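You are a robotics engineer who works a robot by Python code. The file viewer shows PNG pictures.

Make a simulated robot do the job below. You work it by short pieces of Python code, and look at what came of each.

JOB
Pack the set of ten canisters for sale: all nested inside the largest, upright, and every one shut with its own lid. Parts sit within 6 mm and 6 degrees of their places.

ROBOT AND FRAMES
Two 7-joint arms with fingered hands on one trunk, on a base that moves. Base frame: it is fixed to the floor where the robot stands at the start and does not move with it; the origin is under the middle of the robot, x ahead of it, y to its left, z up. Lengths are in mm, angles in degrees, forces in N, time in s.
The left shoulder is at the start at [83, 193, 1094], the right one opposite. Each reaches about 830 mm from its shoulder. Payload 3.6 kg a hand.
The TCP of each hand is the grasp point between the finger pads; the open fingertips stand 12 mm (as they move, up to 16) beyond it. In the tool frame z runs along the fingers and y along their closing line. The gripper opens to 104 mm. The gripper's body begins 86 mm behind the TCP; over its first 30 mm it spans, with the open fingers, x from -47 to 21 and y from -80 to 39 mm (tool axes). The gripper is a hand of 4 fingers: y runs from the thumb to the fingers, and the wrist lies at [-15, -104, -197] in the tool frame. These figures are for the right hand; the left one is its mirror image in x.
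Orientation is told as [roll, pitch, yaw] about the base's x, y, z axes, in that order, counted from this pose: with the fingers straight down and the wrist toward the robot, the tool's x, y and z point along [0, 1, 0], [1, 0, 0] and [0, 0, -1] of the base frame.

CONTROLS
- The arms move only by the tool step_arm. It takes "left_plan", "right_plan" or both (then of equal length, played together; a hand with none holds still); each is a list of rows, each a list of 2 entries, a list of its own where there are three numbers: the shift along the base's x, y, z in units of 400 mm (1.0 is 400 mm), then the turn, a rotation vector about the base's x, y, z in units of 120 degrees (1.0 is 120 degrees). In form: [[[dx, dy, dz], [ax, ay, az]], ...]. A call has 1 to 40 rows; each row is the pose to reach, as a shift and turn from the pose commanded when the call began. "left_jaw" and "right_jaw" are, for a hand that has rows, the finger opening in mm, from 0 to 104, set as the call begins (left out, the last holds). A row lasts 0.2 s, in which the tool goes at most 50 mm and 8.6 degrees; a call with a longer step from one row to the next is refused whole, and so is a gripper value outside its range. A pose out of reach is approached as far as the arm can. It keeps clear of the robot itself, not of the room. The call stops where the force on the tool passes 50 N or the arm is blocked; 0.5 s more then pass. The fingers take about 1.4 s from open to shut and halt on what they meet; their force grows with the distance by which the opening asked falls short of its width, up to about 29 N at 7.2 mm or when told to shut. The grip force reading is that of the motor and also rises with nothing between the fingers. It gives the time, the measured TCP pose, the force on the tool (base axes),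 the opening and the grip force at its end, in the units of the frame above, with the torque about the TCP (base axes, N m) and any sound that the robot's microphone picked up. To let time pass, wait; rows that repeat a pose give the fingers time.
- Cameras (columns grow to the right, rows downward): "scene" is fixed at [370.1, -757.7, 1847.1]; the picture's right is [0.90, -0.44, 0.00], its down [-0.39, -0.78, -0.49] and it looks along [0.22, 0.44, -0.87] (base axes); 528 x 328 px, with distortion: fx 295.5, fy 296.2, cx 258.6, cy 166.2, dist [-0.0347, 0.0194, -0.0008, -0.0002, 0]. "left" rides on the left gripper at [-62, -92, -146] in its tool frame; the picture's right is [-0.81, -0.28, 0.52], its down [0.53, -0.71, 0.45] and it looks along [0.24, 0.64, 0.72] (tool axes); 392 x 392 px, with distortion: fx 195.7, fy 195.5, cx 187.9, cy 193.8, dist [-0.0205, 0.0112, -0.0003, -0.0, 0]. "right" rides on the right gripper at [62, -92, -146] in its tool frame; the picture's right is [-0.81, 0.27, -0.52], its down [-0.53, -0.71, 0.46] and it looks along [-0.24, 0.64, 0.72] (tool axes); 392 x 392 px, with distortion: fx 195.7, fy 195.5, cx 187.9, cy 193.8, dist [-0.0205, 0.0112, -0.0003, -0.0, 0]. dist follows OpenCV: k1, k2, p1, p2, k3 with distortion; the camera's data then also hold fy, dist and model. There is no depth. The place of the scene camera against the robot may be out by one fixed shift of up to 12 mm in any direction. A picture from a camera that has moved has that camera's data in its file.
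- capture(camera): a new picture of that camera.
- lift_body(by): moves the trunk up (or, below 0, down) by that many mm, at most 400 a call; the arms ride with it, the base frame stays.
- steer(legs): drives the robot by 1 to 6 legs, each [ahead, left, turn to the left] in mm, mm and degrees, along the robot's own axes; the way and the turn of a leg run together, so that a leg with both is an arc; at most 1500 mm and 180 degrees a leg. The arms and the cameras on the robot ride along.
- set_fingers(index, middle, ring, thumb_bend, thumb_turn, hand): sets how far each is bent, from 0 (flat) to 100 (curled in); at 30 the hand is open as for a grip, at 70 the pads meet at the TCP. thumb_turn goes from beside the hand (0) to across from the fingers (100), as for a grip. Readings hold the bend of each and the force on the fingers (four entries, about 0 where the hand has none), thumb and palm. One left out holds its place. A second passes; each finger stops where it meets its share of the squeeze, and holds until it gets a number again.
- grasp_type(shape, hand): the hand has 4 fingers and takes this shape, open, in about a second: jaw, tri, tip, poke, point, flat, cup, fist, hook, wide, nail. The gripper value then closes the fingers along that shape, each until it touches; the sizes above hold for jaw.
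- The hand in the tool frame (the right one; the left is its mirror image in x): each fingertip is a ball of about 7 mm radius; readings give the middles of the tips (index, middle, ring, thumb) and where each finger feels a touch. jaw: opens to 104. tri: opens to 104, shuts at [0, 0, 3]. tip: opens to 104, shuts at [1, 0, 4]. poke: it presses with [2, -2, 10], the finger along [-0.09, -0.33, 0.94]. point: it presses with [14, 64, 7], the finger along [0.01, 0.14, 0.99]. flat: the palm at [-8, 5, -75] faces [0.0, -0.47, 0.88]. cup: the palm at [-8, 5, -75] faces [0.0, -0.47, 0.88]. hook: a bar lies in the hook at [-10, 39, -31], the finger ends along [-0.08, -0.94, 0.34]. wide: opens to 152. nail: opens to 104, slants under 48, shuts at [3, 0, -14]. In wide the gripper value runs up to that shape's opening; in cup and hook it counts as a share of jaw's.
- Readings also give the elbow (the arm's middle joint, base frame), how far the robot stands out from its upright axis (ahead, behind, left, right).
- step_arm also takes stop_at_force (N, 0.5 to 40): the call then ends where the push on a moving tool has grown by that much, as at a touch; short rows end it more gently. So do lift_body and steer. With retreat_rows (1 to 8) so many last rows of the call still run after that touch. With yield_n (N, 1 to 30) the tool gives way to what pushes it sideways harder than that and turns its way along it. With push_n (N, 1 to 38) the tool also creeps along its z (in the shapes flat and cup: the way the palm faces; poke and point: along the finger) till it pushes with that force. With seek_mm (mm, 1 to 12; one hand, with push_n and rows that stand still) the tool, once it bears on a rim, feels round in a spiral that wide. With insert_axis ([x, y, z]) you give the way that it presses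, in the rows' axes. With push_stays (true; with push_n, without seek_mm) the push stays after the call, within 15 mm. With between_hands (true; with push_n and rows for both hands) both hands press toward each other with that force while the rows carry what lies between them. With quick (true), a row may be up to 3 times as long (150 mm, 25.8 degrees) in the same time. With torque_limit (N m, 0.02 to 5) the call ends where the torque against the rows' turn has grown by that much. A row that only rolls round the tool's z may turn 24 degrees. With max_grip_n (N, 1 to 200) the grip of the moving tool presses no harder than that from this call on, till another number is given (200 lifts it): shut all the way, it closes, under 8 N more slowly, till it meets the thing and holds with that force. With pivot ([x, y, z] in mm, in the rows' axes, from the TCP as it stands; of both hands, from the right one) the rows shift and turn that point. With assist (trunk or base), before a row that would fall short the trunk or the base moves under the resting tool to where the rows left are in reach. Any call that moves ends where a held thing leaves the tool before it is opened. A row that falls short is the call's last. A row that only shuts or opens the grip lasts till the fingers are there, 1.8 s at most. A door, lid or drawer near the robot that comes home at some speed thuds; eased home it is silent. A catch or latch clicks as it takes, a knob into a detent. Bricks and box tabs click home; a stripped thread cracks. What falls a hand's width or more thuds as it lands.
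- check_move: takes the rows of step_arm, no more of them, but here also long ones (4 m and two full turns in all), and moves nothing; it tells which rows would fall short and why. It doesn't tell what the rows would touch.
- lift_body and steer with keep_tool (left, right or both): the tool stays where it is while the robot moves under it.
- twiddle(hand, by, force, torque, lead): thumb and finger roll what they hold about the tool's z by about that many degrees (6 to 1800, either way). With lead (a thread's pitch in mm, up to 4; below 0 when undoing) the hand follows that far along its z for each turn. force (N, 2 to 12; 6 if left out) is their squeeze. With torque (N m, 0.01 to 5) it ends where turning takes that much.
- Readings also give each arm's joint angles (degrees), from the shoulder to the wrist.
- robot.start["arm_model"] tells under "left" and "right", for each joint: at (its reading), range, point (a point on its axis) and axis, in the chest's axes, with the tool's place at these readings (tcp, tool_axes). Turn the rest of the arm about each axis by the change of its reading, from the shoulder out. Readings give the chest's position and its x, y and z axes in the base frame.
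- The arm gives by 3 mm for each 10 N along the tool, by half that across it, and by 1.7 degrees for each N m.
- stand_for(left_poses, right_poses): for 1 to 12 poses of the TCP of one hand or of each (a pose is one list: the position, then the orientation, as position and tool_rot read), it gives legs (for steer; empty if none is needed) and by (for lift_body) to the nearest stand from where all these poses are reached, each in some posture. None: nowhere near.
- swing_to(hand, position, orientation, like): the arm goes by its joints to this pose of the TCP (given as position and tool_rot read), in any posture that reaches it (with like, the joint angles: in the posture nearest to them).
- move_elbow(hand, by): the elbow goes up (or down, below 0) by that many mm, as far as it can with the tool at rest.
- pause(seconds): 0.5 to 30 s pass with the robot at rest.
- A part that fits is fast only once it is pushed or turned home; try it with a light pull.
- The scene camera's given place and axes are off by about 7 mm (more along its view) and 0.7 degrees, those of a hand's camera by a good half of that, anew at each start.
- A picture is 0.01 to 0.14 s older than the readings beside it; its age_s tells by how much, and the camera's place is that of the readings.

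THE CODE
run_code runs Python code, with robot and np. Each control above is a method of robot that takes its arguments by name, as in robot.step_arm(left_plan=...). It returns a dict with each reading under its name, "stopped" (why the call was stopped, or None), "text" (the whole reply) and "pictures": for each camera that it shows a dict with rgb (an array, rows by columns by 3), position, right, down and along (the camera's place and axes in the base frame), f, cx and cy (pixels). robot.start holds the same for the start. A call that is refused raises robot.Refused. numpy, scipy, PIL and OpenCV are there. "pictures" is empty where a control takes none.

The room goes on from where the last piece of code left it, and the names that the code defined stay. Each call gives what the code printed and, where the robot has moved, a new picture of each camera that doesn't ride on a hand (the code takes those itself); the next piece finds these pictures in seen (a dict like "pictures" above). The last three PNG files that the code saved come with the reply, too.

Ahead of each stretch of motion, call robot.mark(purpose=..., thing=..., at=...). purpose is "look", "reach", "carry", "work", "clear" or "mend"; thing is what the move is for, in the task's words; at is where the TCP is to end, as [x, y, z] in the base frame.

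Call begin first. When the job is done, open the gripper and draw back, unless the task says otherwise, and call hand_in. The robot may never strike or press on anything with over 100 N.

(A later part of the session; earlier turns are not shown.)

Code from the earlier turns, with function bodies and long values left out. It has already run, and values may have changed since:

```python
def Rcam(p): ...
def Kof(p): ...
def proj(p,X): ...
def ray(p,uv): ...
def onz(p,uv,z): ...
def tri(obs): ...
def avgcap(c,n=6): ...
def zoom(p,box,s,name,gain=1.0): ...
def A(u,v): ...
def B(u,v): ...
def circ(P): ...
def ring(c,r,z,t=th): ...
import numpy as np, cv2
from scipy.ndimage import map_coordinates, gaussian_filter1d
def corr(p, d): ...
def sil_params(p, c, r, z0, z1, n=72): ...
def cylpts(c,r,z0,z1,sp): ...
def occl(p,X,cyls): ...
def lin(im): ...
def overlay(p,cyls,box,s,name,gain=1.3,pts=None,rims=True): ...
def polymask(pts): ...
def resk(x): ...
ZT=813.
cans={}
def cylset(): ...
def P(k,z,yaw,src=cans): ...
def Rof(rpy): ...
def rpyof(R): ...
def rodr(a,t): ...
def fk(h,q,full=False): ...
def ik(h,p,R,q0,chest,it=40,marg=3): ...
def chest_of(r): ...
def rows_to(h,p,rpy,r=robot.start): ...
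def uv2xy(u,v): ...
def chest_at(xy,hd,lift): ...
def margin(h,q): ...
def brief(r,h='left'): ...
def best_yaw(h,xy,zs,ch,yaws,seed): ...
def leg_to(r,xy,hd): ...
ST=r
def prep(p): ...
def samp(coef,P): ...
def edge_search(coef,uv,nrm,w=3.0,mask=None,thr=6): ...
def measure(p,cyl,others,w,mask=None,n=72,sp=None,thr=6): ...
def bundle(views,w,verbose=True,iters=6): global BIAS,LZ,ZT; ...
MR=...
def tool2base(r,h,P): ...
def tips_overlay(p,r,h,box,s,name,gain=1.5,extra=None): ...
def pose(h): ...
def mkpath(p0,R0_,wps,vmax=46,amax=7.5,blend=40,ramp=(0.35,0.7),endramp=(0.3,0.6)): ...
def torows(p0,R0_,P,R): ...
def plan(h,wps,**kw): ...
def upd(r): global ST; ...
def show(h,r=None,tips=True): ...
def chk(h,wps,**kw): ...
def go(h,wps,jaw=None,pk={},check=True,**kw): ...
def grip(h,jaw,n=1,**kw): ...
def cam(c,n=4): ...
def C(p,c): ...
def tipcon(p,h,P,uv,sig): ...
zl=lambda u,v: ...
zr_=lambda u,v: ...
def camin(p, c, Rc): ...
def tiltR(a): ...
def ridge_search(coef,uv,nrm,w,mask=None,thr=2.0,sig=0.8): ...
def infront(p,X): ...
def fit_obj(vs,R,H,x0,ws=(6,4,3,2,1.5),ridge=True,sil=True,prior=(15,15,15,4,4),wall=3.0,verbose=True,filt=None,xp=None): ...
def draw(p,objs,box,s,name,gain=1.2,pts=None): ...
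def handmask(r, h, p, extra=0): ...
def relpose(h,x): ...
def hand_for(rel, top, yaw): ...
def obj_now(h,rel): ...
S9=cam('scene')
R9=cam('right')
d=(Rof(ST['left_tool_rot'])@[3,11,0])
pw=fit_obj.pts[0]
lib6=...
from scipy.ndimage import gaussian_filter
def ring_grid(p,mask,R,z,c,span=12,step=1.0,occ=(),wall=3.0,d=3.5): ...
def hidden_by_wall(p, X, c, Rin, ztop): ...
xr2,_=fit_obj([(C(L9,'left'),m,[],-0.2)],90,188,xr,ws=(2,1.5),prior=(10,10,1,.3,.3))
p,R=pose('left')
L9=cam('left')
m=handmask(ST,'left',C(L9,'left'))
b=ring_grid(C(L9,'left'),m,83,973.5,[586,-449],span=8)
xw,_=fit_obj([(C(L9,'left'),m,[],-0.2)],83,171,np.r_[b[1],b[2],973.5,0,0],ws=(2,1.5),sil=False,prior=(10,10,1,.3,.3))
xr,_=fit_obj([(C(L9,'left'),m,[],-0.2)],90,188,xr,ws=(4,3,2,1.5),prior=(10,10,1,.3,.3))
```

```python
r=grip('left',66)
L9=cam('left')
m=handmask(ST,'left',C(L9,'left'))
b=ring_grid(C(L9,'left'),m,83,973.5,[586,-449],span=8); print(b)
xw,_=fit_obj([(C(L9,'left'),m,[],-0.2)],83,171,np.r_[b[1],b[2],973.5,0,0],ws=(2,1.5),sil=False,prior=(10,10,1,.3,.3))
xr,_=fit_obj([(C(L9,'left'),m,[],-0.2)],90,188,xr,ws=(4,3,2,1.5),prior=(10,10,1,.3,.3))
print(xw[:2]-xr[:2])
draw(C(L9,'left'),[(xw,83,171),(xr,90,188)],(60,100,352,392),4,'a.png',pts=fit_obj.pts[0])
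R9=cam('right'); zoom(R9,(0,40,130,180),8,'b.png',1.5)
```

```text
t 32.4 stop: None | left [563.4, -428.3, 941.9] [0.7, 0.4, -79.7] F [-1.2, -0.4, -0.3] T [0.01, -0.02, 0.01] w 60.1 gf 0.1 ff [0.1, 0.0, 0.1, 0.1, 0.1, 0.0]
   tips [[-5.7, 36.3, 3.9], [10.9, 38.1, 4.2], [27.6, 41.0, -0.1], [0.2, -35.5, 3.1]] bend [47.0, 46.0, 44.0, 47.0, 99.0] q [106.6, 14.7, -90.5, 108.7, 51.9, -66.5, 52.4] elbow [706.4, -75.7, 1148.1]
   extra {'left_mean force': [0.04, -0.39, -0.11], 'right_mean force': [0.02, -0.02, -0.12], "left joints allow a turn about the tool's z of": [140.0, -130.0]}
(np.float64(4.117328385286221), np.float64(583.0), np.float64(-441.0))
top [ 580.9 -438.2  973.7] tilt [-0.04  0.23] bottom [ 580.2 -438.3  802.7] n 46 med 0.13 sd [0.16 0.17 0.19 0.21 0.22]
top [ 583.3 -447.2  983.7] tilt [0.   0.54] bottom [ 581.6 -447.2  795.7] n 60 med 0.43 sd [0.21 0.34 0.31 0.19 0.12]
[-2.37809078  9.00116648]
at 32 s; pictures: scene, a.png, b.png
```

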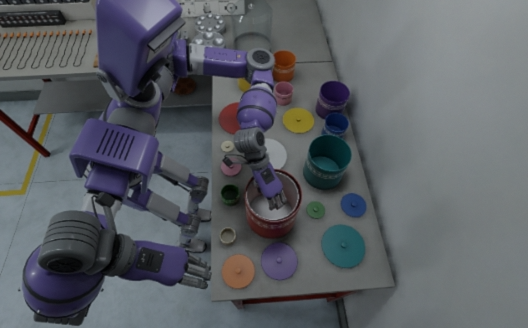

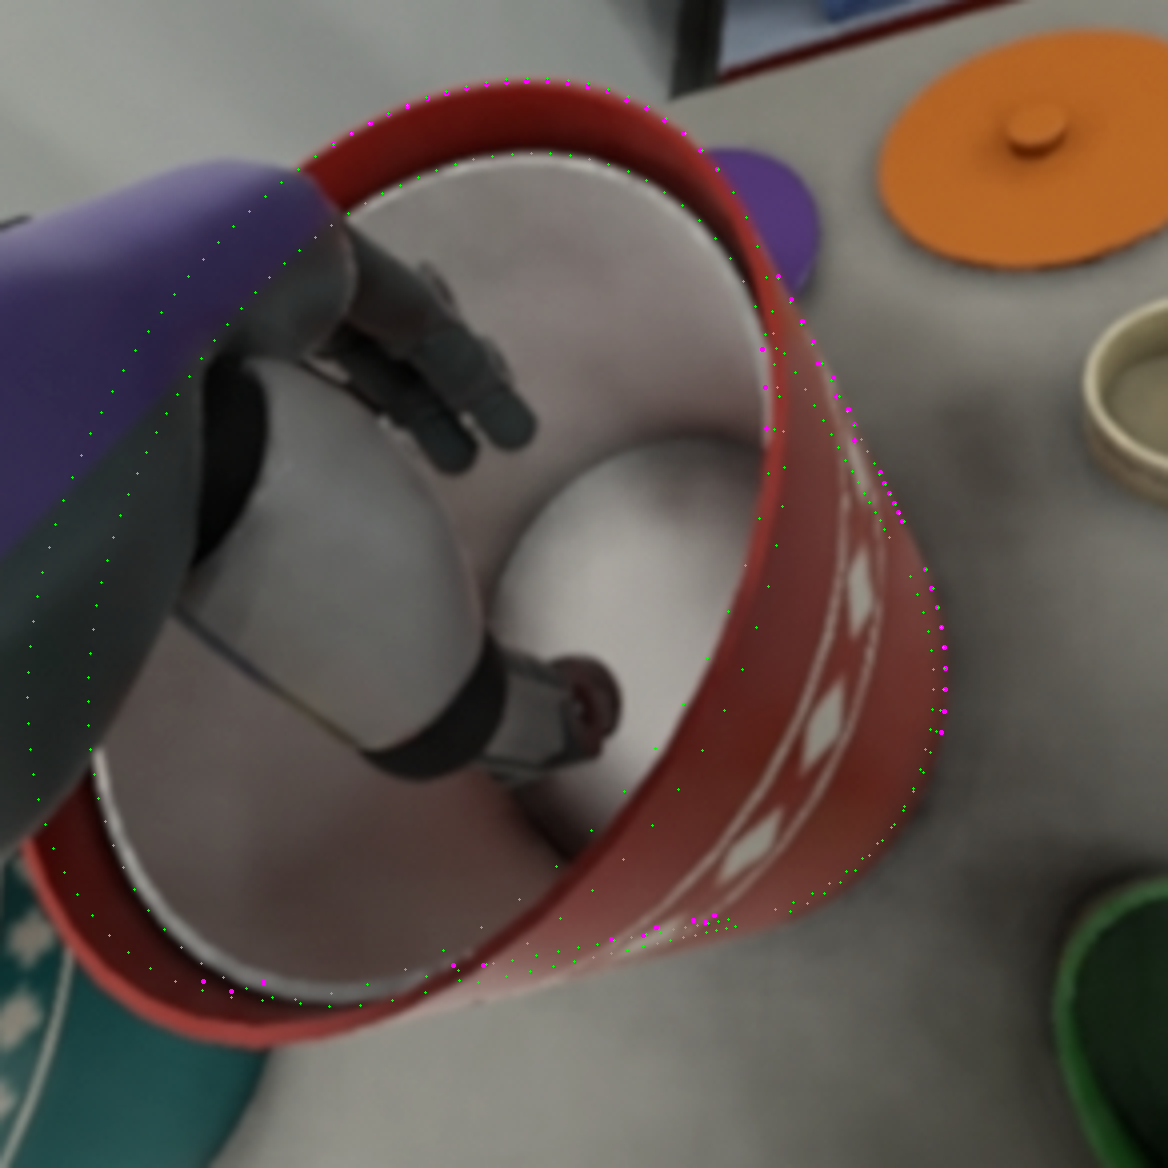

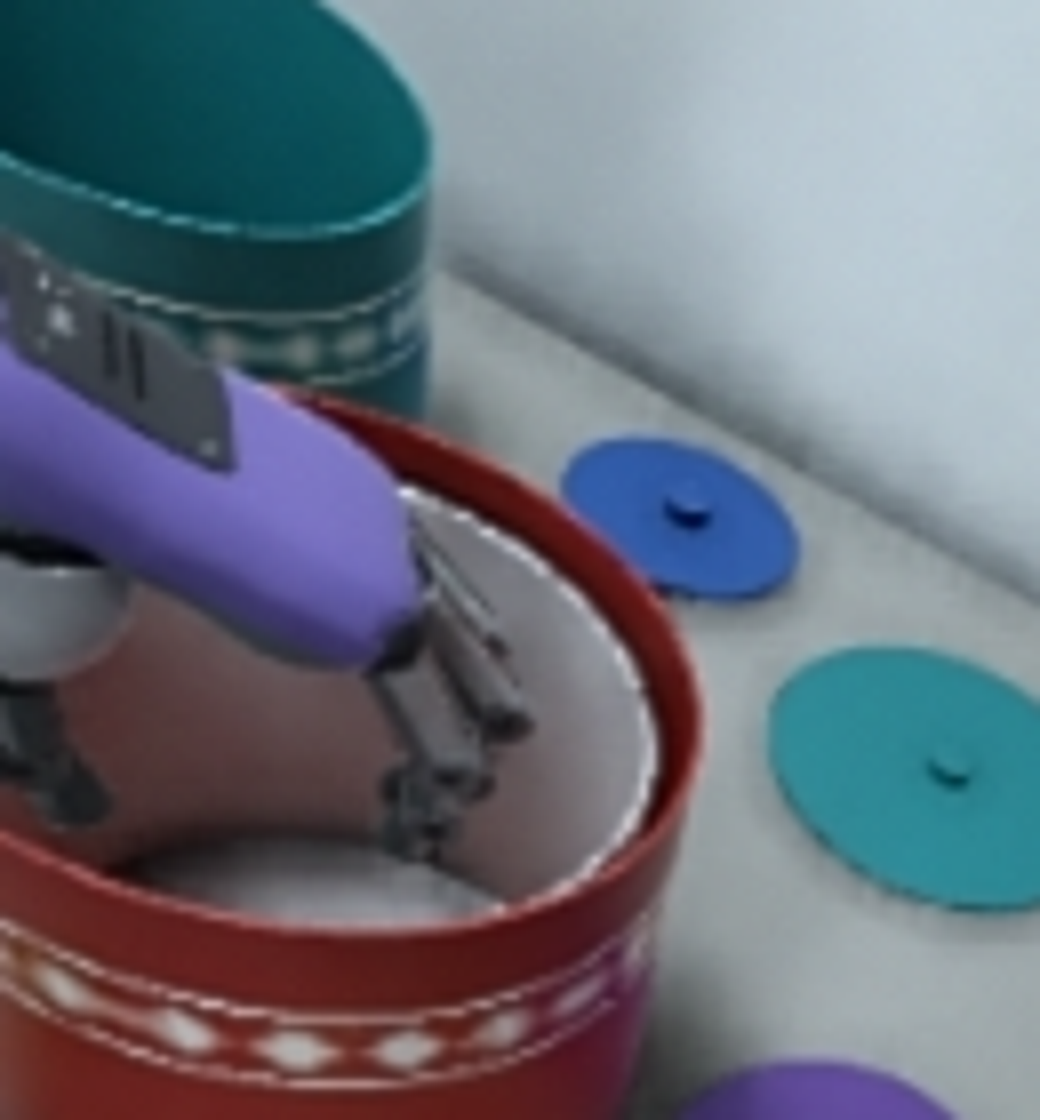

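```python
S9=cam('scene')
xr,_=fit_obj([(C(L9,'left'),m,[],-0.2),(C(S9,'scene'),None,[],-0.15),(C(R9,'right'),MR,[],-0.2)],90,188,np.r_[582.5,-441.5,987,0,0],ws=(4,3,2,1.5),prior=(10,10,1,.3,.3))
print(xw[:2]-xr[:2])
NEST={'red':xr[:3].copy(),'white':xw[:3].copy()}
k='teal'; yaw=-60
c=np.array(cans[k][:2]); tcp=c-(Rof([0,0,yaw])@[9,3,0])[:2]; zr=ZT+cans[k][3]
robot.mark(purpose='reach',thing='teal canister',at=[float(tcp[0]),float(tcp[1]),float(zr-29)])
p,R=pose('left')
r=go('left',[([p[0]+5,p[1]-5,1035],[0,0,-79],28),([tcp[0],tcp[1],1030],[0,0,yaw],45),([tcp[0],tcp[1],zr-29],[0,0,yaw])],jaw=84,pk=dict(vmax=36,endramp=(0.25,0.45,0.7)))
L10=cam('left'); m=handmask(ST,'left',C(L10,'left'))
xt,_=fit_obj([(C(L10,'left'),m,[],-0.2)],76,153,np.r_[c,zr,0,0],ws=(4,3,2,1.5),prior=(10,10,3,.3,.3))
print(relpose('left',xt))
draw(C(L10,'left'),[(xt,76,153)],(60,100,352,392),4,'a.png',pts=fit_obj.pts[0])
```

```text
top [ 582.8 -442.6  986.8] tilt [-0.08  0.01] bottom [ 582.7 -442.8  798.8] n 326 med 0.22 sd [0.15 0.12 0.14 0.08 0.09]
[-1.82188954  4.35704307]
t 35.8 stop: None | left [835.3, -374.1, 921.8] [0.2, 0.1, -60.4] F [-0.6, 0.3, 0.0] T [0.0, -0.04, -0.02] w 84.7 gf 0.0 ff [0.0, 0.0, 0.1, 0.0, 0.1, 0.1]
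   tips [[-6.1, 49.2, 3.9], [11.3, 48.8, 3.2], [27.1, 50.1, 0.1], [0.0, -50.2, 3.2]] bend [38.0, 38.0, 38.0, 38.0, 98.0] q [104.2, 29.7, -84.9, 79.3, 64.2, -53.5, 26.9] elbow [728.2, 4.5, 1137.7]
   extra {"left joints allow a turn about the tool's z of": [60.0, -110.0]}
top [ 843.9 -373.7  953.4] tilt [-0.1   0.08] bottom [ 843.7 -373.9  800.4] n 116 med 0.27 sd [0.1  0.11 0.17 0.12 0.08]
(array([  7.76328131,   3.81506127, -31.53813873]), array([ 0.00554612, -0.00256115, -0.99998134]))
at 36 s; pictures: scene, a.png
```

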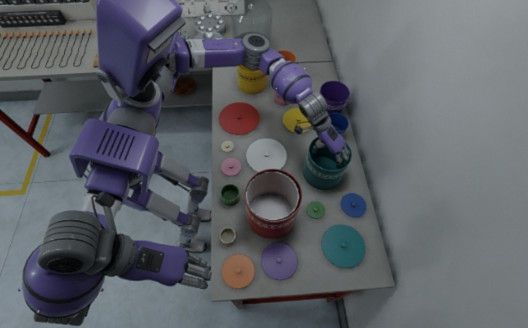

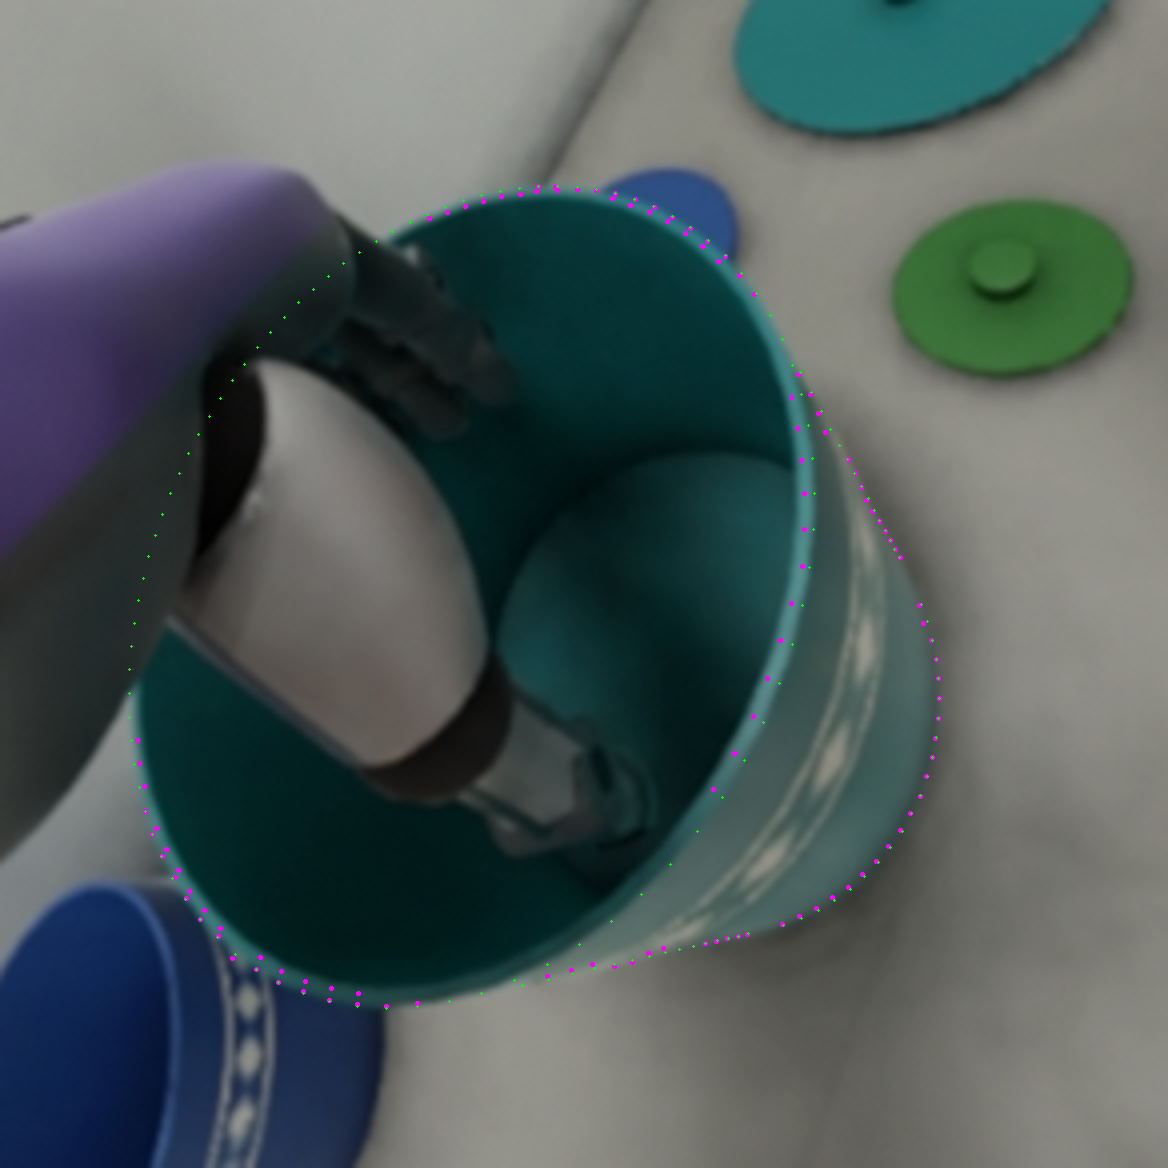

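```python
r=grip('left',117,n=3)
```

```text
t 37.3 stop: None | left [835.4, -373.8, 921.3] [0.1, 0.2, -60.3] F [0.6, 0.6, -0.5] T [-0.05, 0.0, -0.01] w 121.3 gf 1.7 ff [0.0, 6.7, 2.5, 0.1, 9.3, 0.1]
   tips [[-6.0, 65.4, -0.6], [10.9, 61.3, 1.1], [28.6, 65.0, -2.5], [1.0, -60.4, 0.9]] bend [27.0, 28.0, 27.0, 10.0, 100.0] q [104.2, 29.7, -84.9, 79.3, 64.2, -53.5, 26.9] elbow [728.2, 4.5, 1137.7]
   extra {'left_mean force': [0.09, -0.06, -0.27], 'left_touch': [None, [12.0, 75.5, -15.7], [30.9, 72.6, -19.8], [-2.3, -68.5, -1.0]], 'right_mean force': [0.12, 0.21, 0.1], "left joints allow a turn about the tool's z of": [60.0, -110.0]}
at 37 s; pictures: scene
```

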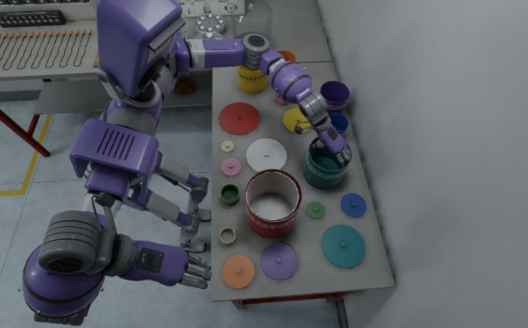

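```python
robot.mark(purpose='carry',thing='teal canister',at=[575,-440,930])
p,R=pose('left')
r=go('left',[(p+[0,0,20],None)],pk=dict(vmax=12))
L11=cam('left'); m=handmask(ST,'left',C(L11,'left'))
x,bot=fit_obj([(C(L11,'left'),m,[],-0.2)],76,154,xt+[0,0,20,0,0],ws=(8,6,4,3,2,1.5))
rel=relpose('left',x); print(rel)
draw(C(L11,'left'),[(x,76,154)],(60,100,352,392),4,'a.png',pts=fit_obj.pts[0])
```

```text
t 38.6 stop: None | left [834.0, -373.3, 942.0] [0.2, -0.1, -60.4] F [-1.3, -0.7, -0.5] T [-0.12, -0.08, 0.0] w 116.3 gf 0.1 ff [0.0, 2.7, 1.6, 0.0, 4.3, 0.0]
   tips [[-6.0, 65.4, -0.6], [11.1, 64.3, 0.7], [27.4, 64.9, -3.1], [0.6, -62.2, -0.3]] bend [27.0, 27.0, 27.0, 13.0, 98.0] q [105.7, 30.1, -83.8, 80.3, 65.3, -55.5, 26.7] elbow [728.4, 5.3, 1146.4]
   extra {'left_touch': [None, [11.7, 76.3, -10.3], [30.7, 71.9, -4.9], [-3.2, -69.6, -2.0]], "left joints allow a turn about the tool's z of": [60.0, -110.0]}
top [ 844.5 -373.6  968.3] tilt [1.97 0.56] bottom [ 843.  -368.3  814.4] n 56 med 0.44 sd [0.37 0.22 0.42 0.17 0.19]
(array([  9.08479875,   5.47764436, -26.23931651]), array([-0.00498688,  0.03642009, -0.99932413]))
at 39 s; pictures: scene, a.png
```

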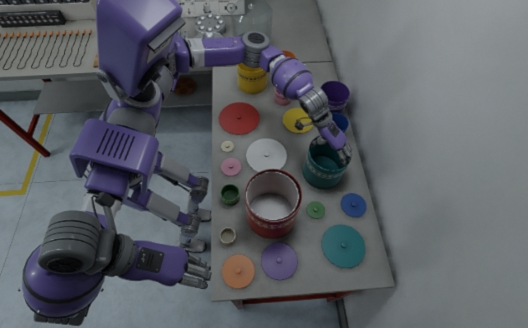

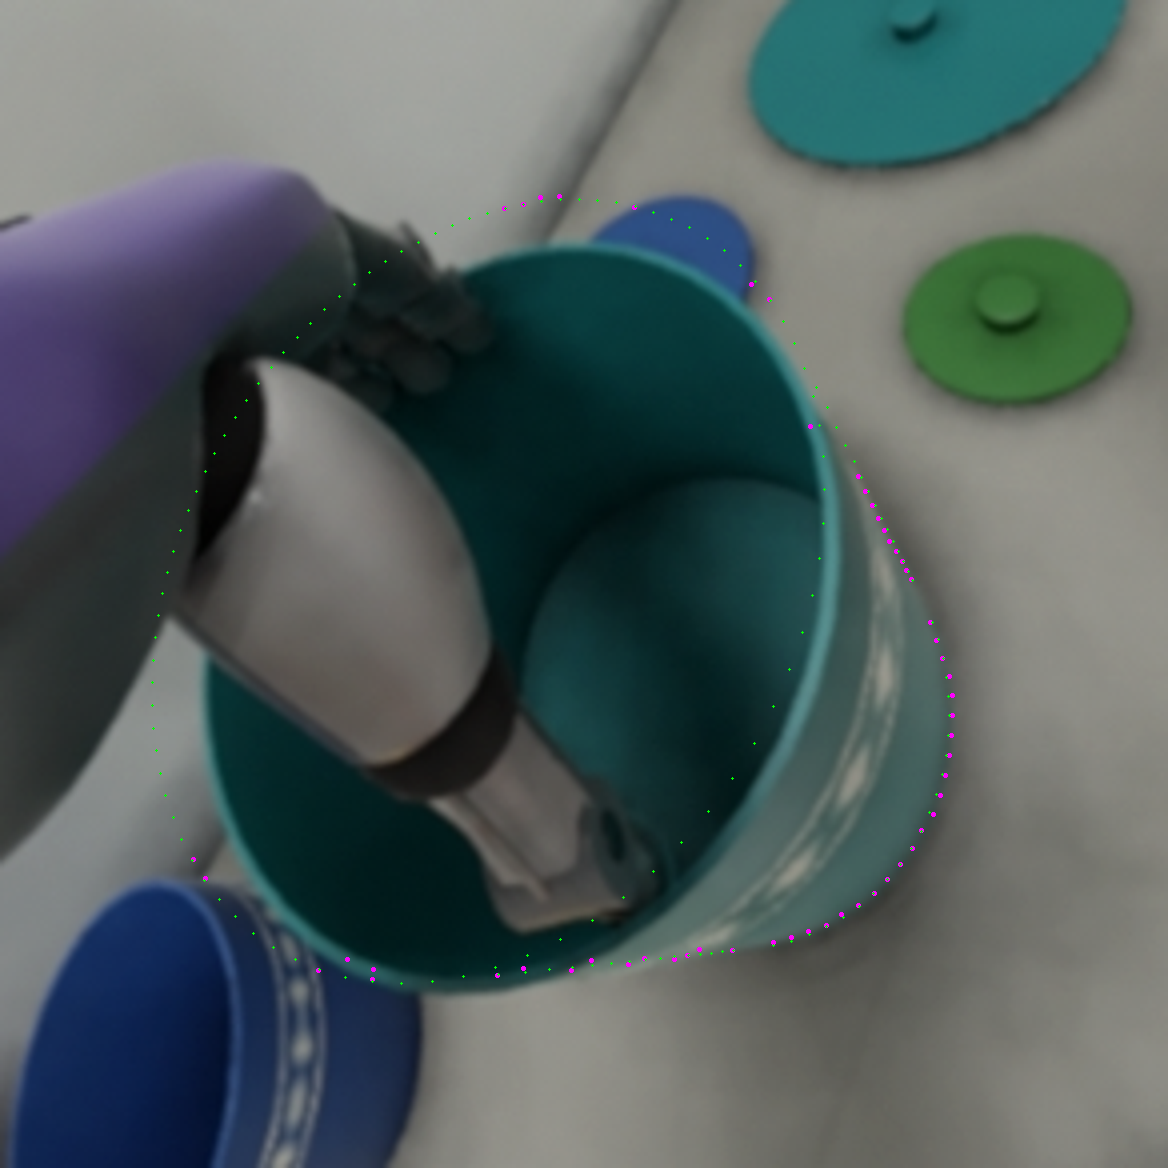

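```python
p,R=pose('left')
robot.mark(purpose='mend',thing='teal canister',at=[float(p[0]),float(p[1]),918.])
r=go('left',[([p[0]+0.5,p[1],918.5],None)],jaw=100,pk=dict(vmax=12))
r=grip('left',152,n=4)
L11=cam('left'); m=handmask(ST,'left',C(L11,'left'))
g=tool2base(ST,'left',[10,16,-35])[0]
b=ring_grid(C(L11,'left'),m,76,953.4,g[:2],span=12); print(b)
x,bot=fit_obj([(C(L11,'left'),m,[],-0.2)],76,154,np.r_[b[1],b[2],953.4,0,0],ws=(6,4,3,2,1.5))
rel=relpose('left',x); print(rel)
draw(C(L11,'left'),[(x,76,154)],(60,100,352,392),4,'a.png',pts=fit_obj.pts[0])
```

```text
t 40.1 stop: None | left [835.9, -373.9, 921.2] [0.2, 0.2, -60.3] F [-0.9, 0.9, 0.0] T [0.0, 0.03, 0.01] w 95.1 gf 0.1 ff [0.1, 0.1, 0.0, 0.0, 0.0, 0.0]
   tips [[-6.0, 56.5, 3.2], [11.0, 56.8, 3.9], [27.3, 57.9, -0.2], [-0.5, -57.0, 2.7]] bend [32.0, 32.0, 31.0, 34.0, 98.0] q [103.5, 29.2, -84.3, 78.6, 63.7, -53.6, 26.5] elbow [725.6, 3.4, 1134.0]
   extra {"left joints allow a turn about the tool's z of": [60.0, -110.0]}
t 42.4 stop: None | left [835.6, -375.8, 920.9] [0.3, 0.5, -60.3] F [0.7, 1.3, 3.7] T [0.29, 0.07, -0.06] w 146.3 gf 0.1 ff [10.3, 28.1, 15.6, 0.0, 53.4, 0.1]
   tips [[-6.5, 83.5, -13.9], [10.5, 81.7, -11.2], [25.5, 82.5, -17.4], [1.9, -43.1, 3.0]] bend [13.0, 17.0, 13.0, 32.0, 100.0] q [103.7, 29.1, -84.3, 78.3, 64.2, -54.0, 26.2] elbow [723.0, 1.1, 1136.2]
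   extra {'left_mean force': [0.0, 0.15, -0.53], 'left_touch': [[-9.7, 89.9, -11.6], [10.8, 92.0, -29.5], [29.7, 89.0, -19.9], [-2.2, -51.1, 7.4]], 'right_mean force': [-0.04, 0.02, 0.15], "left joints allow a turn about the tool's z of": [60.0, -110.0]}
(np.float64(4.014195376196995), np.float64(852.2056002367183), np.float64(-384.0995516820385))
top [ 853.2 -384.8  955.1] tilt [-0.8  -2.31] bottom [ 859.4 -386.9  801.2] n 60 med 0.38 sd [0.17 0.18 0.53 0.53 0.2 ]
(array([ 11.00542623,  16.21049239, -34.26385752]), array([-0.02287563, -0.04081224, -0.99890493]))
at 42 s; pictures: scene, a.png
```

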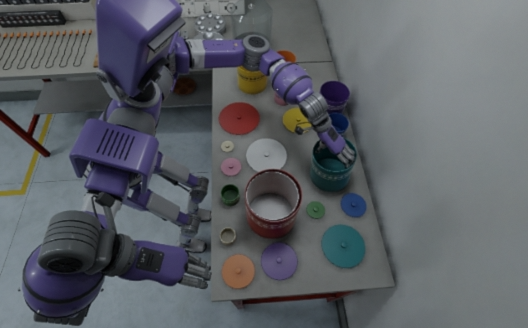

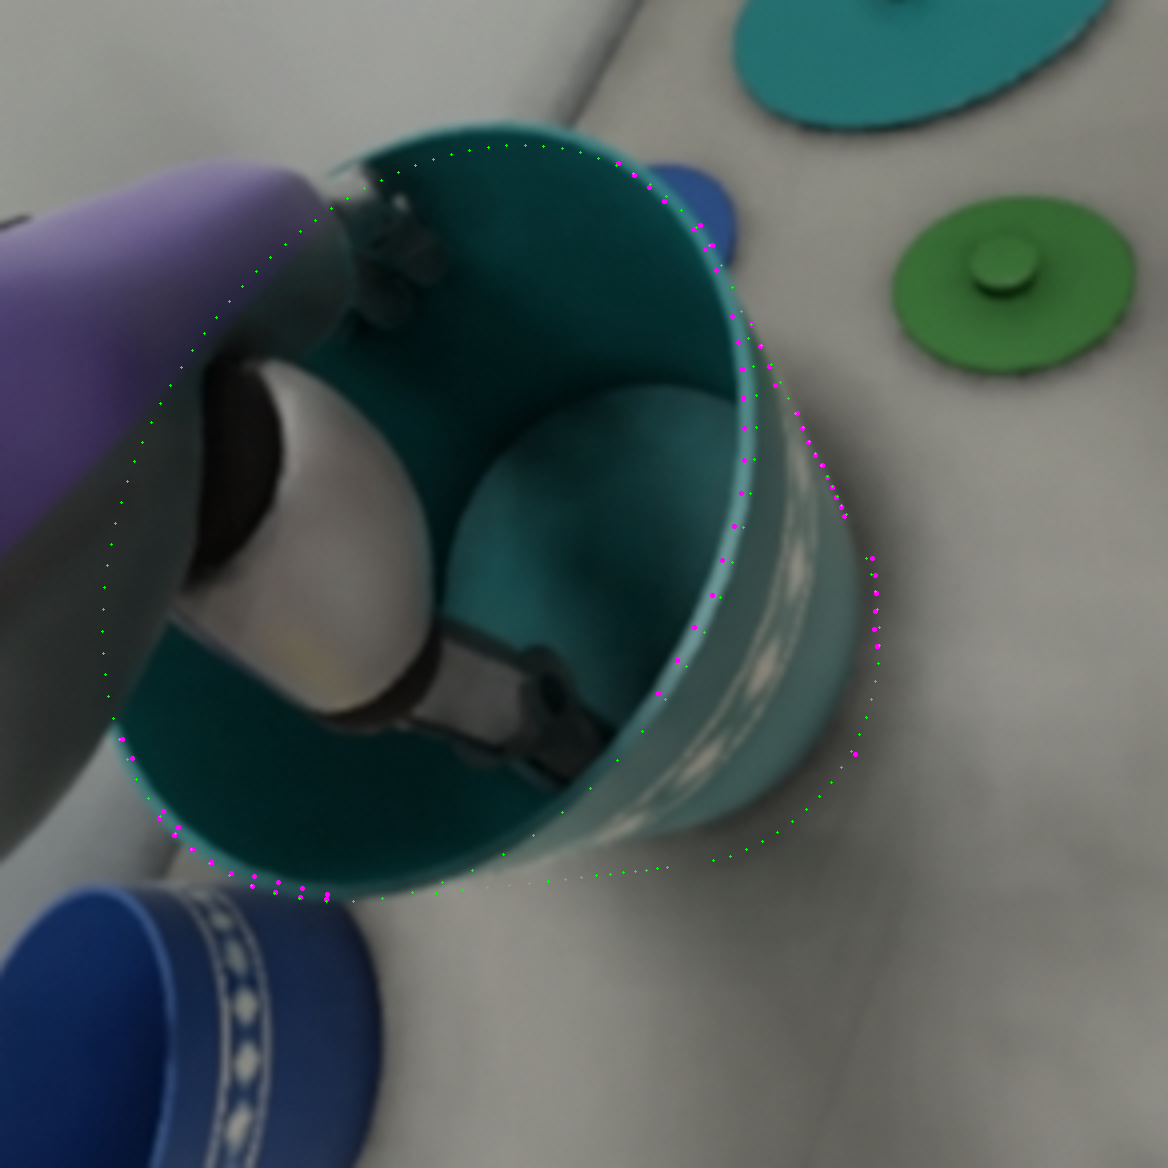

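```python
lib7=r'''
def colorscore(p,mask,x,R,H,f):
    # how well the projected outline separates the part's colour from the rest
    q=camin(p,np.array(x[:3]),tiltR(x[3:])); sp=sil_params(q,np.zeros(2),R,-H,0,60); X=cylpts(np.zeros(2),R,-H,0,sp); X=X[infront(q,X)]
    if len(X)<5: return -1
    uv=proj(q,X); cen=uv.mean(0); n=uv-cen; n/=np.linalg.norm(n,axis=1,keepdims=True)
    ok=(uv>4).all(1)&(uv<387).all(1)
    if mask is not None: ok&=~mask[np.clip(uv[:,1].astype(int),0,391),np.clip(uv[:,0].astype(int),0,391)]
    s=lambda P:map_coordinates(f,[P[:,1],P[:,0]],order=1,mode='nearest')
    a=s(uv-2.5*n)-s(uv+2.5*n)
    t=np.linspace(0,2*np.pi,40,endpoint=False); g=p['gray']; out=[]
    for rr in(R-1.3,R-5,R+2.5):
        u=proj(q,ring(np.zeros(2),rr,0,t)); out.append(map_coordinates(g,[u[:,1],u[:,0]],order=1,mode='nearest'))
    o2=(u>4).all(1)&(u<387).all(1)
    if mask is not None: o2&=~mask[np.clip(u[:,1].astype(int),0,391),np.clip(u[:,0].astype(int),0,391)]
    rid=np.clip(np.minimum(out[0]-out[1],out[0]-out[2])/(out[0]+10)*4,0,1)
    return a[ok].sum()+0.7*rid[o2].sum()
def likeness(p,pt_uv,sig=0.08):
    im=p['f32']+4; ch=im/im.sum(-1,keepdims=True); g=np.ones(3)/3
    u,v=np.round(pt_uv).astype(int); ref=np.median(ch[v-3:v+4,u-3:u+4].reshape(-1,3),0)-g
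    d=ch-g; nr=np.linalg.norm(ref); al=d@ref/nr; perp=np.linalg.norm(d-al[...,None]*ref/nr,axis=-1)
    return gaussian_filter(np.clip(al/(0.35*nr),0,1)*np.exp(-0.5*(perp/(0.35*np.maximum(al,0.02)+0.015))**2),1.2)
def coarse(p,mask,x0,R,H,span=(8,8,8,7,7),seed=0,refpt=None):
    from scipy.optimize import differential_evolution
    p['gray']=gaussian_filter(p['f32'].mean(-1),0.8)
    if refpt is None:
        d=np.array(x0[:2])-p['position'][:2]; d/=np.linalg.norm(d); e=np.array([d[1],-d[0]]); refpt=np.r_[x0[:2]+R*(0.6*d+0.8*e),x0[2]-min(25,H*0.5)]
    f=likeness(p,proj(p,refpt)[0]); coarse.f=f
    s=differential_evolution(lambda x:-colorscore(p,mask,x,R,H,f),[(a-b,a+b) for a,b in zip(x0,span)],popsize=10,maxiter=35,seed=seed,polish=False,tol=1e-3)
    print('coarse',s.x.round(1),round(-s.fun,1)); return s.x
'''
open('lib7.py','w').write(lib7); exec(lib7)
robot.mark(purpose='carry',thing='teal canister',at=[575,-440,930])
p,R=pose('left')
r=go('left',[(p+[0,0,30],None)],pk=dict(vmax=15))
L12=cam('left'); q=C(L12,'left'); m=handmask(ST,'left',q)
x0=np.r_[tool2base(ST,'left',[10,17,-38])[0],0,0]
x=coarse(q,m,x0,76,154,span=(8,8,8,10,10))
x,bot=fit_obj([(q,m,[],-0.2)],76,154,x,ws=(3,2,1.5))
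rel=relpose('left',x); print(rel)
draw(q,[(x,76,154)],(60,100,352,392),4,'a.png',pts=fit_obj.pts[0])
```

```text
t 43.9 stop: None | left [834.9, -374.4, 949.1] [0.2, 0.1, -60.3] F [-0.5, 1.0, -2.4] T [0.02, 0.07, -0.04] w 148.1 gf 0.0 ff [8.0, 24.8, 19.0, 0.0, 50.2, 0.0]
   tips [[-6.4, 83.5, -16.1], [11.7, 81.2, -12.0], [27.1, 83.0, -15.6], [-0.1, -42.2, 4.0]] bend [12.0, 17.0, 13.0, 32.0, 100.0] q [105.8, 29.9, -82.7, 80.1, 65.6, -56.9, 26.1] elbow [728.2, 5.1, 1150.2]
   extra {'left_touch': [[-9.6, 89.4, -20.2], [12.7, 90.7, -29.9], [32.5, 88.8, -18.5], [-4.6, -50.2, 8.5]], "left joints allow a turn about the tool's z of": [60.0, -110.0]}
coarse [ 853.  -384.8  987.7   -5.1   -3. ] 37.7
top [ 852.5 -384.4  986.4] tilt [-5.5  -2.89] bottom [ 860.3 -399.2  833.3] n 100 med 0.2 sd [0.12 0.13 0.21 0.13 0.09]
(array([ 10.49052248,  17.38228007, -37.27190805]), array([ 0.00720376, -0.109851  , -0.99392196]))
at 44 s; pictures: scene, a.png
```

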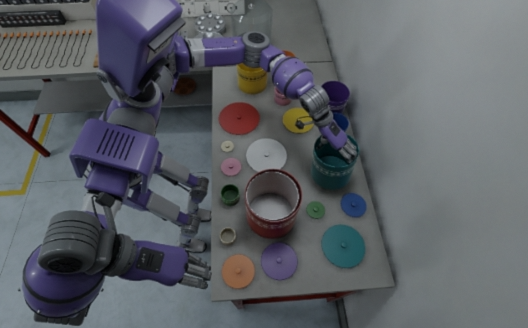

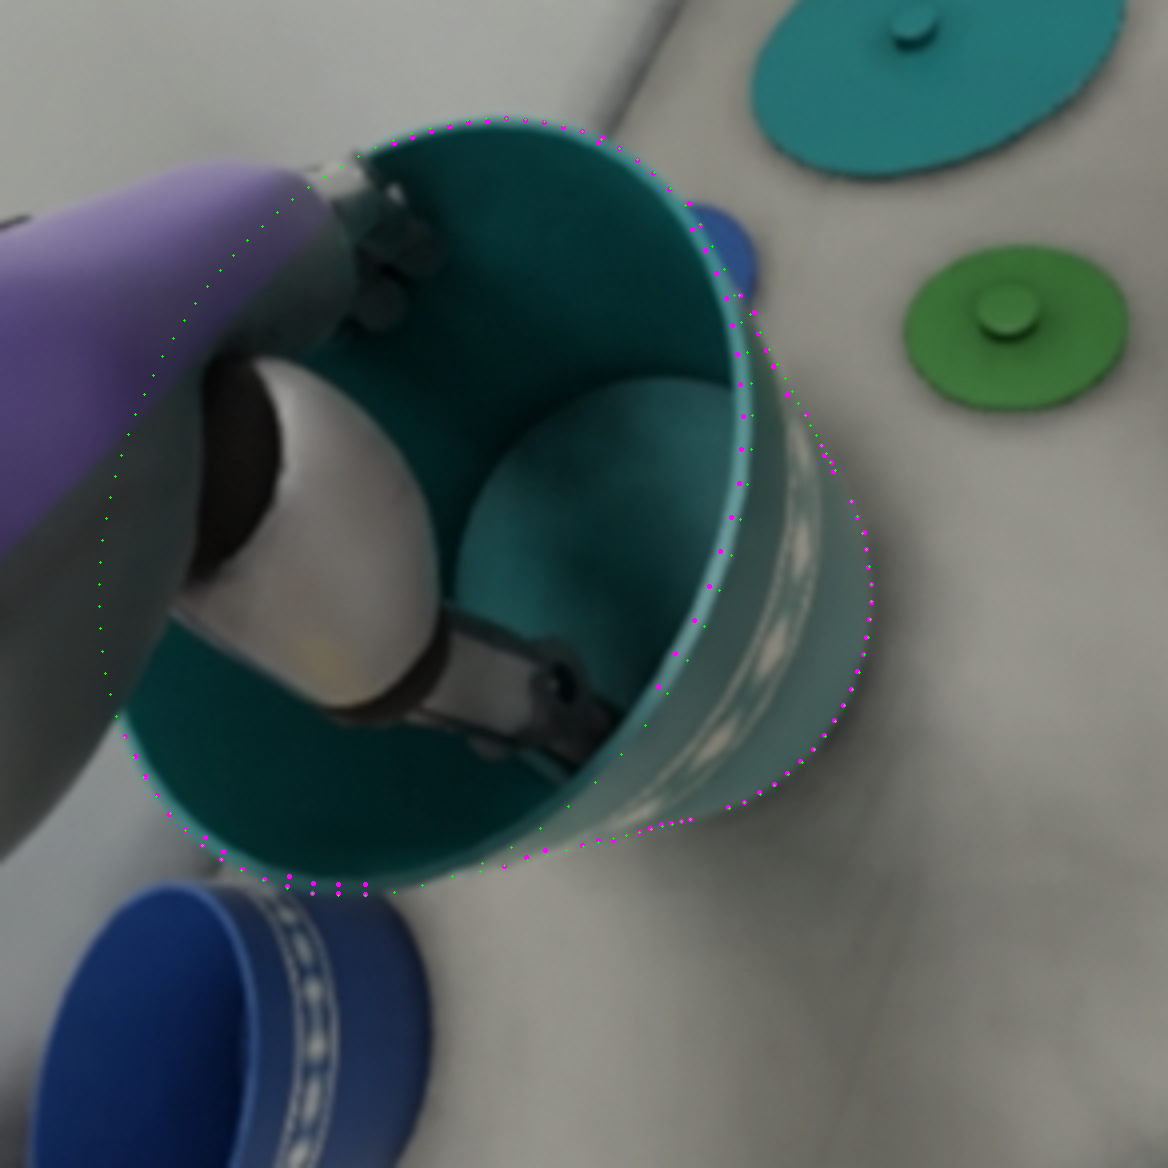

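```python
ZR=986.8
tc=NEST['white'][:2]*0.7+NEST['red'][:2]*0.3
pt,Rt=hand_for(rel,[tc[0],tc[1],ZR+12+154],-80)
p,R=pose('left')
_,Rm=hand_for(rel,[0,0,0],-62)
r=go('left',[([p[0]-8,p[1]-2,pt[2]+10],Rm,55),(pt+[25,6,8],Rt,25),(pt,Rt)],pk=dict(vmax=42))
L13=cam('left'); q=C(L13,'left'); m=handmask(ST,'left',q); S13=cam('scene'); R13=cam('right')
x,bot=fit_obj([(q,m,[],-0.2)],76,154,obj_now('left',rel),ws=(4,3,2,1.5))
rel=relpose('left',x); print(rel)
objs=[(x,76,154),(np.r_[NEST['red'],0,0],90,188),(np.r_[NEST['white'],0,0],83,0.1)]
draw(q,objs,(60,100,352,392),4,'a.png',pts=fit_obj.pts[0])
draw(C(R13,'right'),objs,(0,0,160,220),5,'c.png',gain=1.5)
```

```text
t 46.9 stop: None | left [568.0, -420.4, 1117.7] [0.5, 6.3, -79.5] F [0.5, 0.0, -2.2] T [0.06, 0.03, 0.03] w 147.8 gf 0.0 ff [0.0, 26.0, 22.2, 0.0, 47.4, 0.1]
   tips [[-6.0, 83.2, -14.3], [10.7, 81.5, -11.6], [27.6, 83.3, -17.1], [-0.4, -42.4, 4.5]] bend [14.0, 16.0, 13.0, 32.0, 100.0] q [125.3, 11.7, -77.3, 100.2, 81.0, -80.3, 42.9] elbow [696.5, -90.4, 1259.2]
   extra {'left_touch': [None, [11.9, 91.1, -29.1], [32.0, 89.0, -20.1], [-4.3, -50.2, 7.6]], "left joints allow a turn about the tool's z of": [110.0, -110.0]}
top [ 581.3 -442.4 1154. ] tilt [ 0.97 -2.13] bottom [ 587.1 -439.7 1000.2] n 89 med 0.31 sd [0.14 0.18 0.23 0.15 0.13]
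(array([  9.44989059,  19.87963341, -38.68066378]), array([-0.03093104, -0.09983741, -0.99452288]))
at 47 s; pictures: scene, a.png, c.png
```

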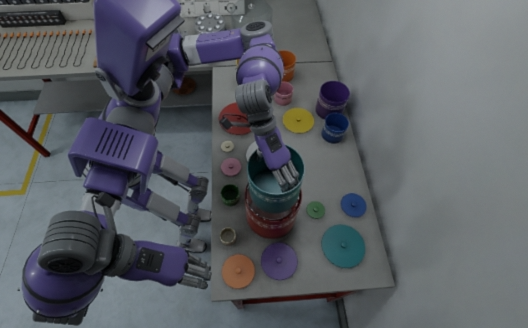

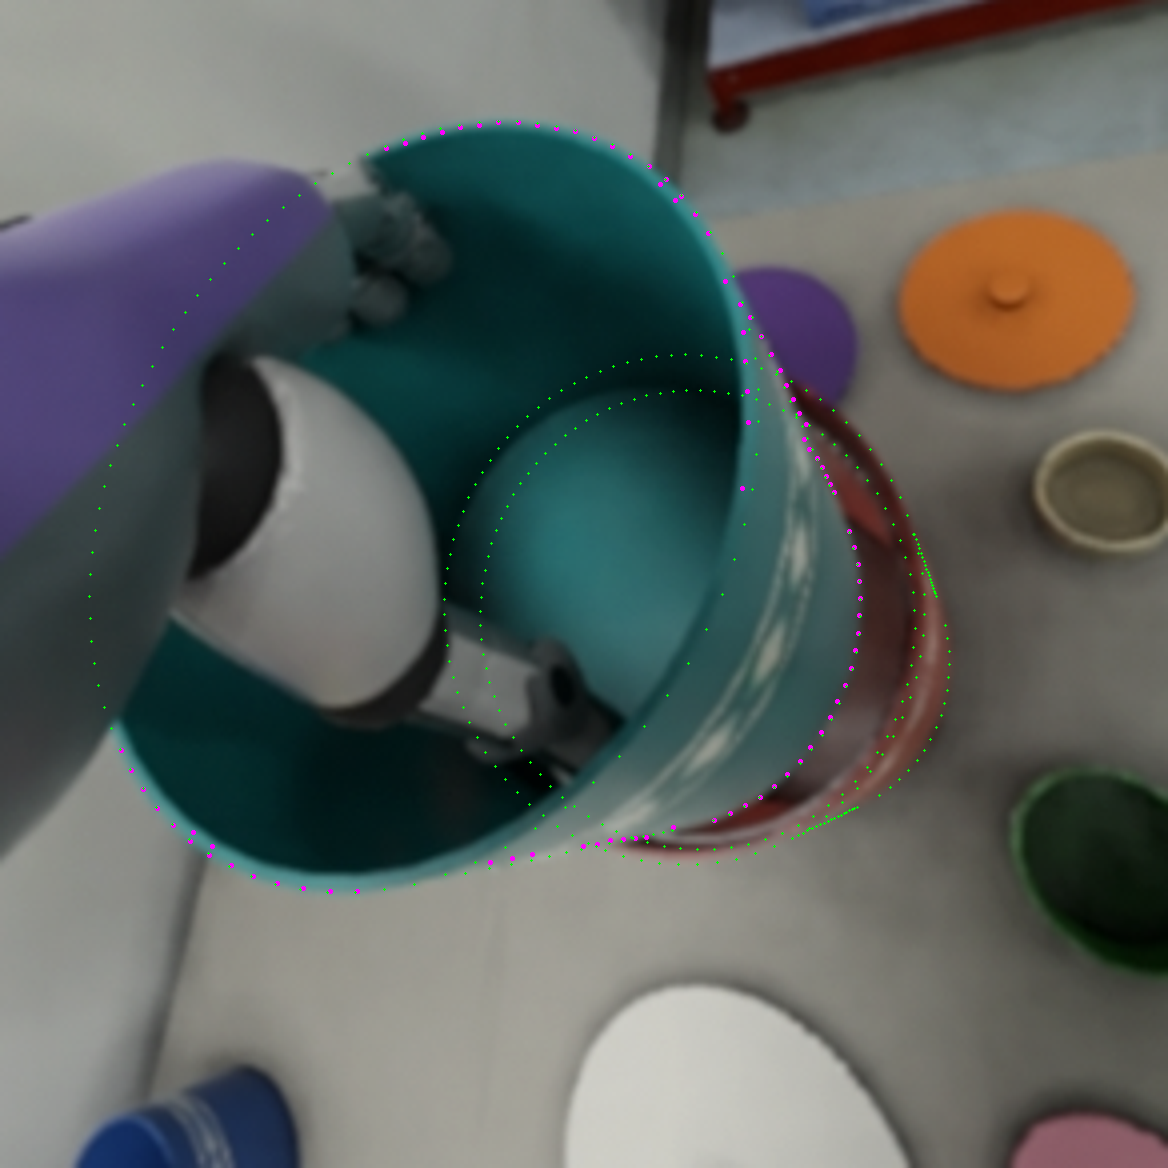

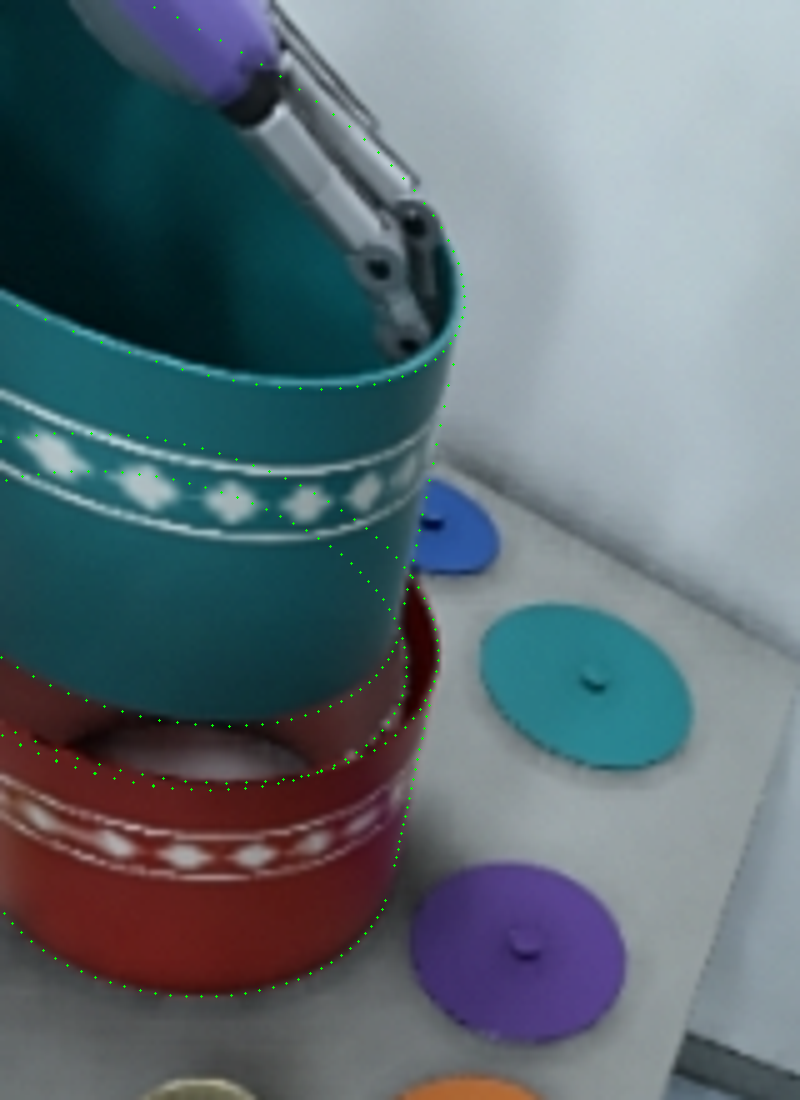

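```python
def scene_handmask(r,h,p,shape):
    m=np.zeros(shape,np.uint8); sx=1 if h=='right' else -1; T=np.array(r[h+'_fingertips'])
    def cap(A_,B_,ra,rb):
        for f in np.linspace(0,1,16):
            X=A_*(1-f)+B_*f; z=(X-p['position'])@p['along']
            if z<30: continue
            u=proj(p,X)[0]
            if np.abs(u).max()<2000: cv2.circle(m,(int(round(u[0])),int(round(u[1]))),int((ra*(1-f)+rb*f)*p['f']/z+1.5),1,-1)
    tb=lambda P:tool2base(r,h,P)[0]
    W=tb([-15*sx,-104,-197]); cap(W,tb([-12*sx,-50,-128]),55,42); cap(tb([-12*sx,-50,-128]),tb([-12*sx,15,-82]),42,40); cap(W,np.array(r[h+'_elbow']),55,70)
    cap(tb([62*sx,-92,-146]),tb([0,-80,-160]),25,12)
    for i,kx in enumerate((10,-12,-34)):
        k=np.array([sx*kx,26,-72.]); d=T[i]-k; n=np.array([0,d[2],-d[1]]); n/=np.linalg.norm(n); mid=(k+T[i])/2+n*12
        cap(tb(k),tb(mid),14,15); cap(tb(mid),tb(T[i]),15,11)
    cap(tb([sx*3,-25,-90.]),tb(T[3]),22,13)
    return m>0
def three(L,S,Rr,h='left'):
    ql,qs,qr=C(L,'left'),C(S,'scene'),C(Rr,'right')
    o='right' if h=='left' else 'left'
    ml=handmask(ST,'left',ql); mr=handmask(ST,'right',qr)
    ms=scene_handmask(ST,'left',qs,(328,528))|scene_handmask(ST,'right',qs,(328,528))
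    if h=='left': mr|=scene_handmask(ST,'left',qr,(392,392))
    else: ml|=scene_handmask(ST,'right',ql,(392,392))
    return [(ql,ml,[],-0.2),(qs,ms,[],-0.15),(qr,mr,[],-0.2)]
V=three(L13,S13,R13)
x,bot=fit_obj(V,76,154,x,ws=(2,1.5))
rel=relpose('left',x); print(rel)
p1,R1_=hand_for(rel,[tc[0],tc[1],ZR-3+154],-80)
p2,_=hand_for(rel,[tc[0],tc[1],ZR-26+154],-80)
r=go('left',[(p1,R1_,3),(p2,R1_)],pk=dict(vmax=5,ramp=(),endramp=()),stop_at_force=5)
L14=cam('left'); S14=cam('scene'); R14=cam('right'); V=three(L14,S14,R14)
print(obj_now('left',rel).round(1))
x,bot=fit_obj(V,76,154,obj_now('left',rel),ws=(3,2,1.5),filt=lambda vi,kind,Xl,e:Xl[:,2]>-120)
objs[0]=(x,76,154)
draw(V[0][0],objs,(60,100,352,392),4,'a.png',pts=fit_obj.pts[0])
draw(V[2][0],objs,(0,0,160,220),5,'c.png',gain=1.5,pts=fit_obj.pts[2])
```

```text
top [ 581.3 -442.5 1154.3] tilt [ 1.22 -2.39] bottom [ 587.7 -439.2 1000.5] n 239 med 0.47 sd [0.14 0.17 0.2  0.13 0.12]
(array([  9.3788445 ,  19.97452491, -38.96006473]), array([-0.0362592 , -0.09641119, -0.99468093]))
t 49.0 stop: None | left [566.6, -418.4, 1077.4] [-2.4, 5.7, -80.3] F [0.4, -0.2, -2.1] T [0.04, 0.01, 0.0] w 147.9 gf 0.0 ff [0.0, 25.9, 25.3, 0.0, 50.0, 0.0]
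   tips [[-6.0, 83.2, -14.3], [10.7, 81.5, -11.6], [27.0, 82.6, -16.2], [-1.6, -41.8, 3.2]] bend [14.0, 16.0, 13.0, 32.0, 100.0] q [119.8, 14.1, -78.9, 103.9, 77.2, -76.2, 44.2] elbow [705.8, -78.1, 1226.6]
   extra {'left_touch': [None, [12.1, 91.1, -30.3], [31.1, 89.1, -18.7], [-5.6, -50.2, 7.7]], "left joints allow a turn about the tool's z of": [120.0, -110.0]}
[ 5.8140e+02 -4.3990e+02  1.1138e+03  1.0000e-01  3.0000e-01]
top [ 580.1 -438.5 1114. ] tilt [-0.17  1.44] bottom [ 576.2 -439.   960. ] n 154 med 0.26 sd [0.13 0.15 0.23 0.17 0.17]
at 49 s; pictures: scene, a.png, c.png
```

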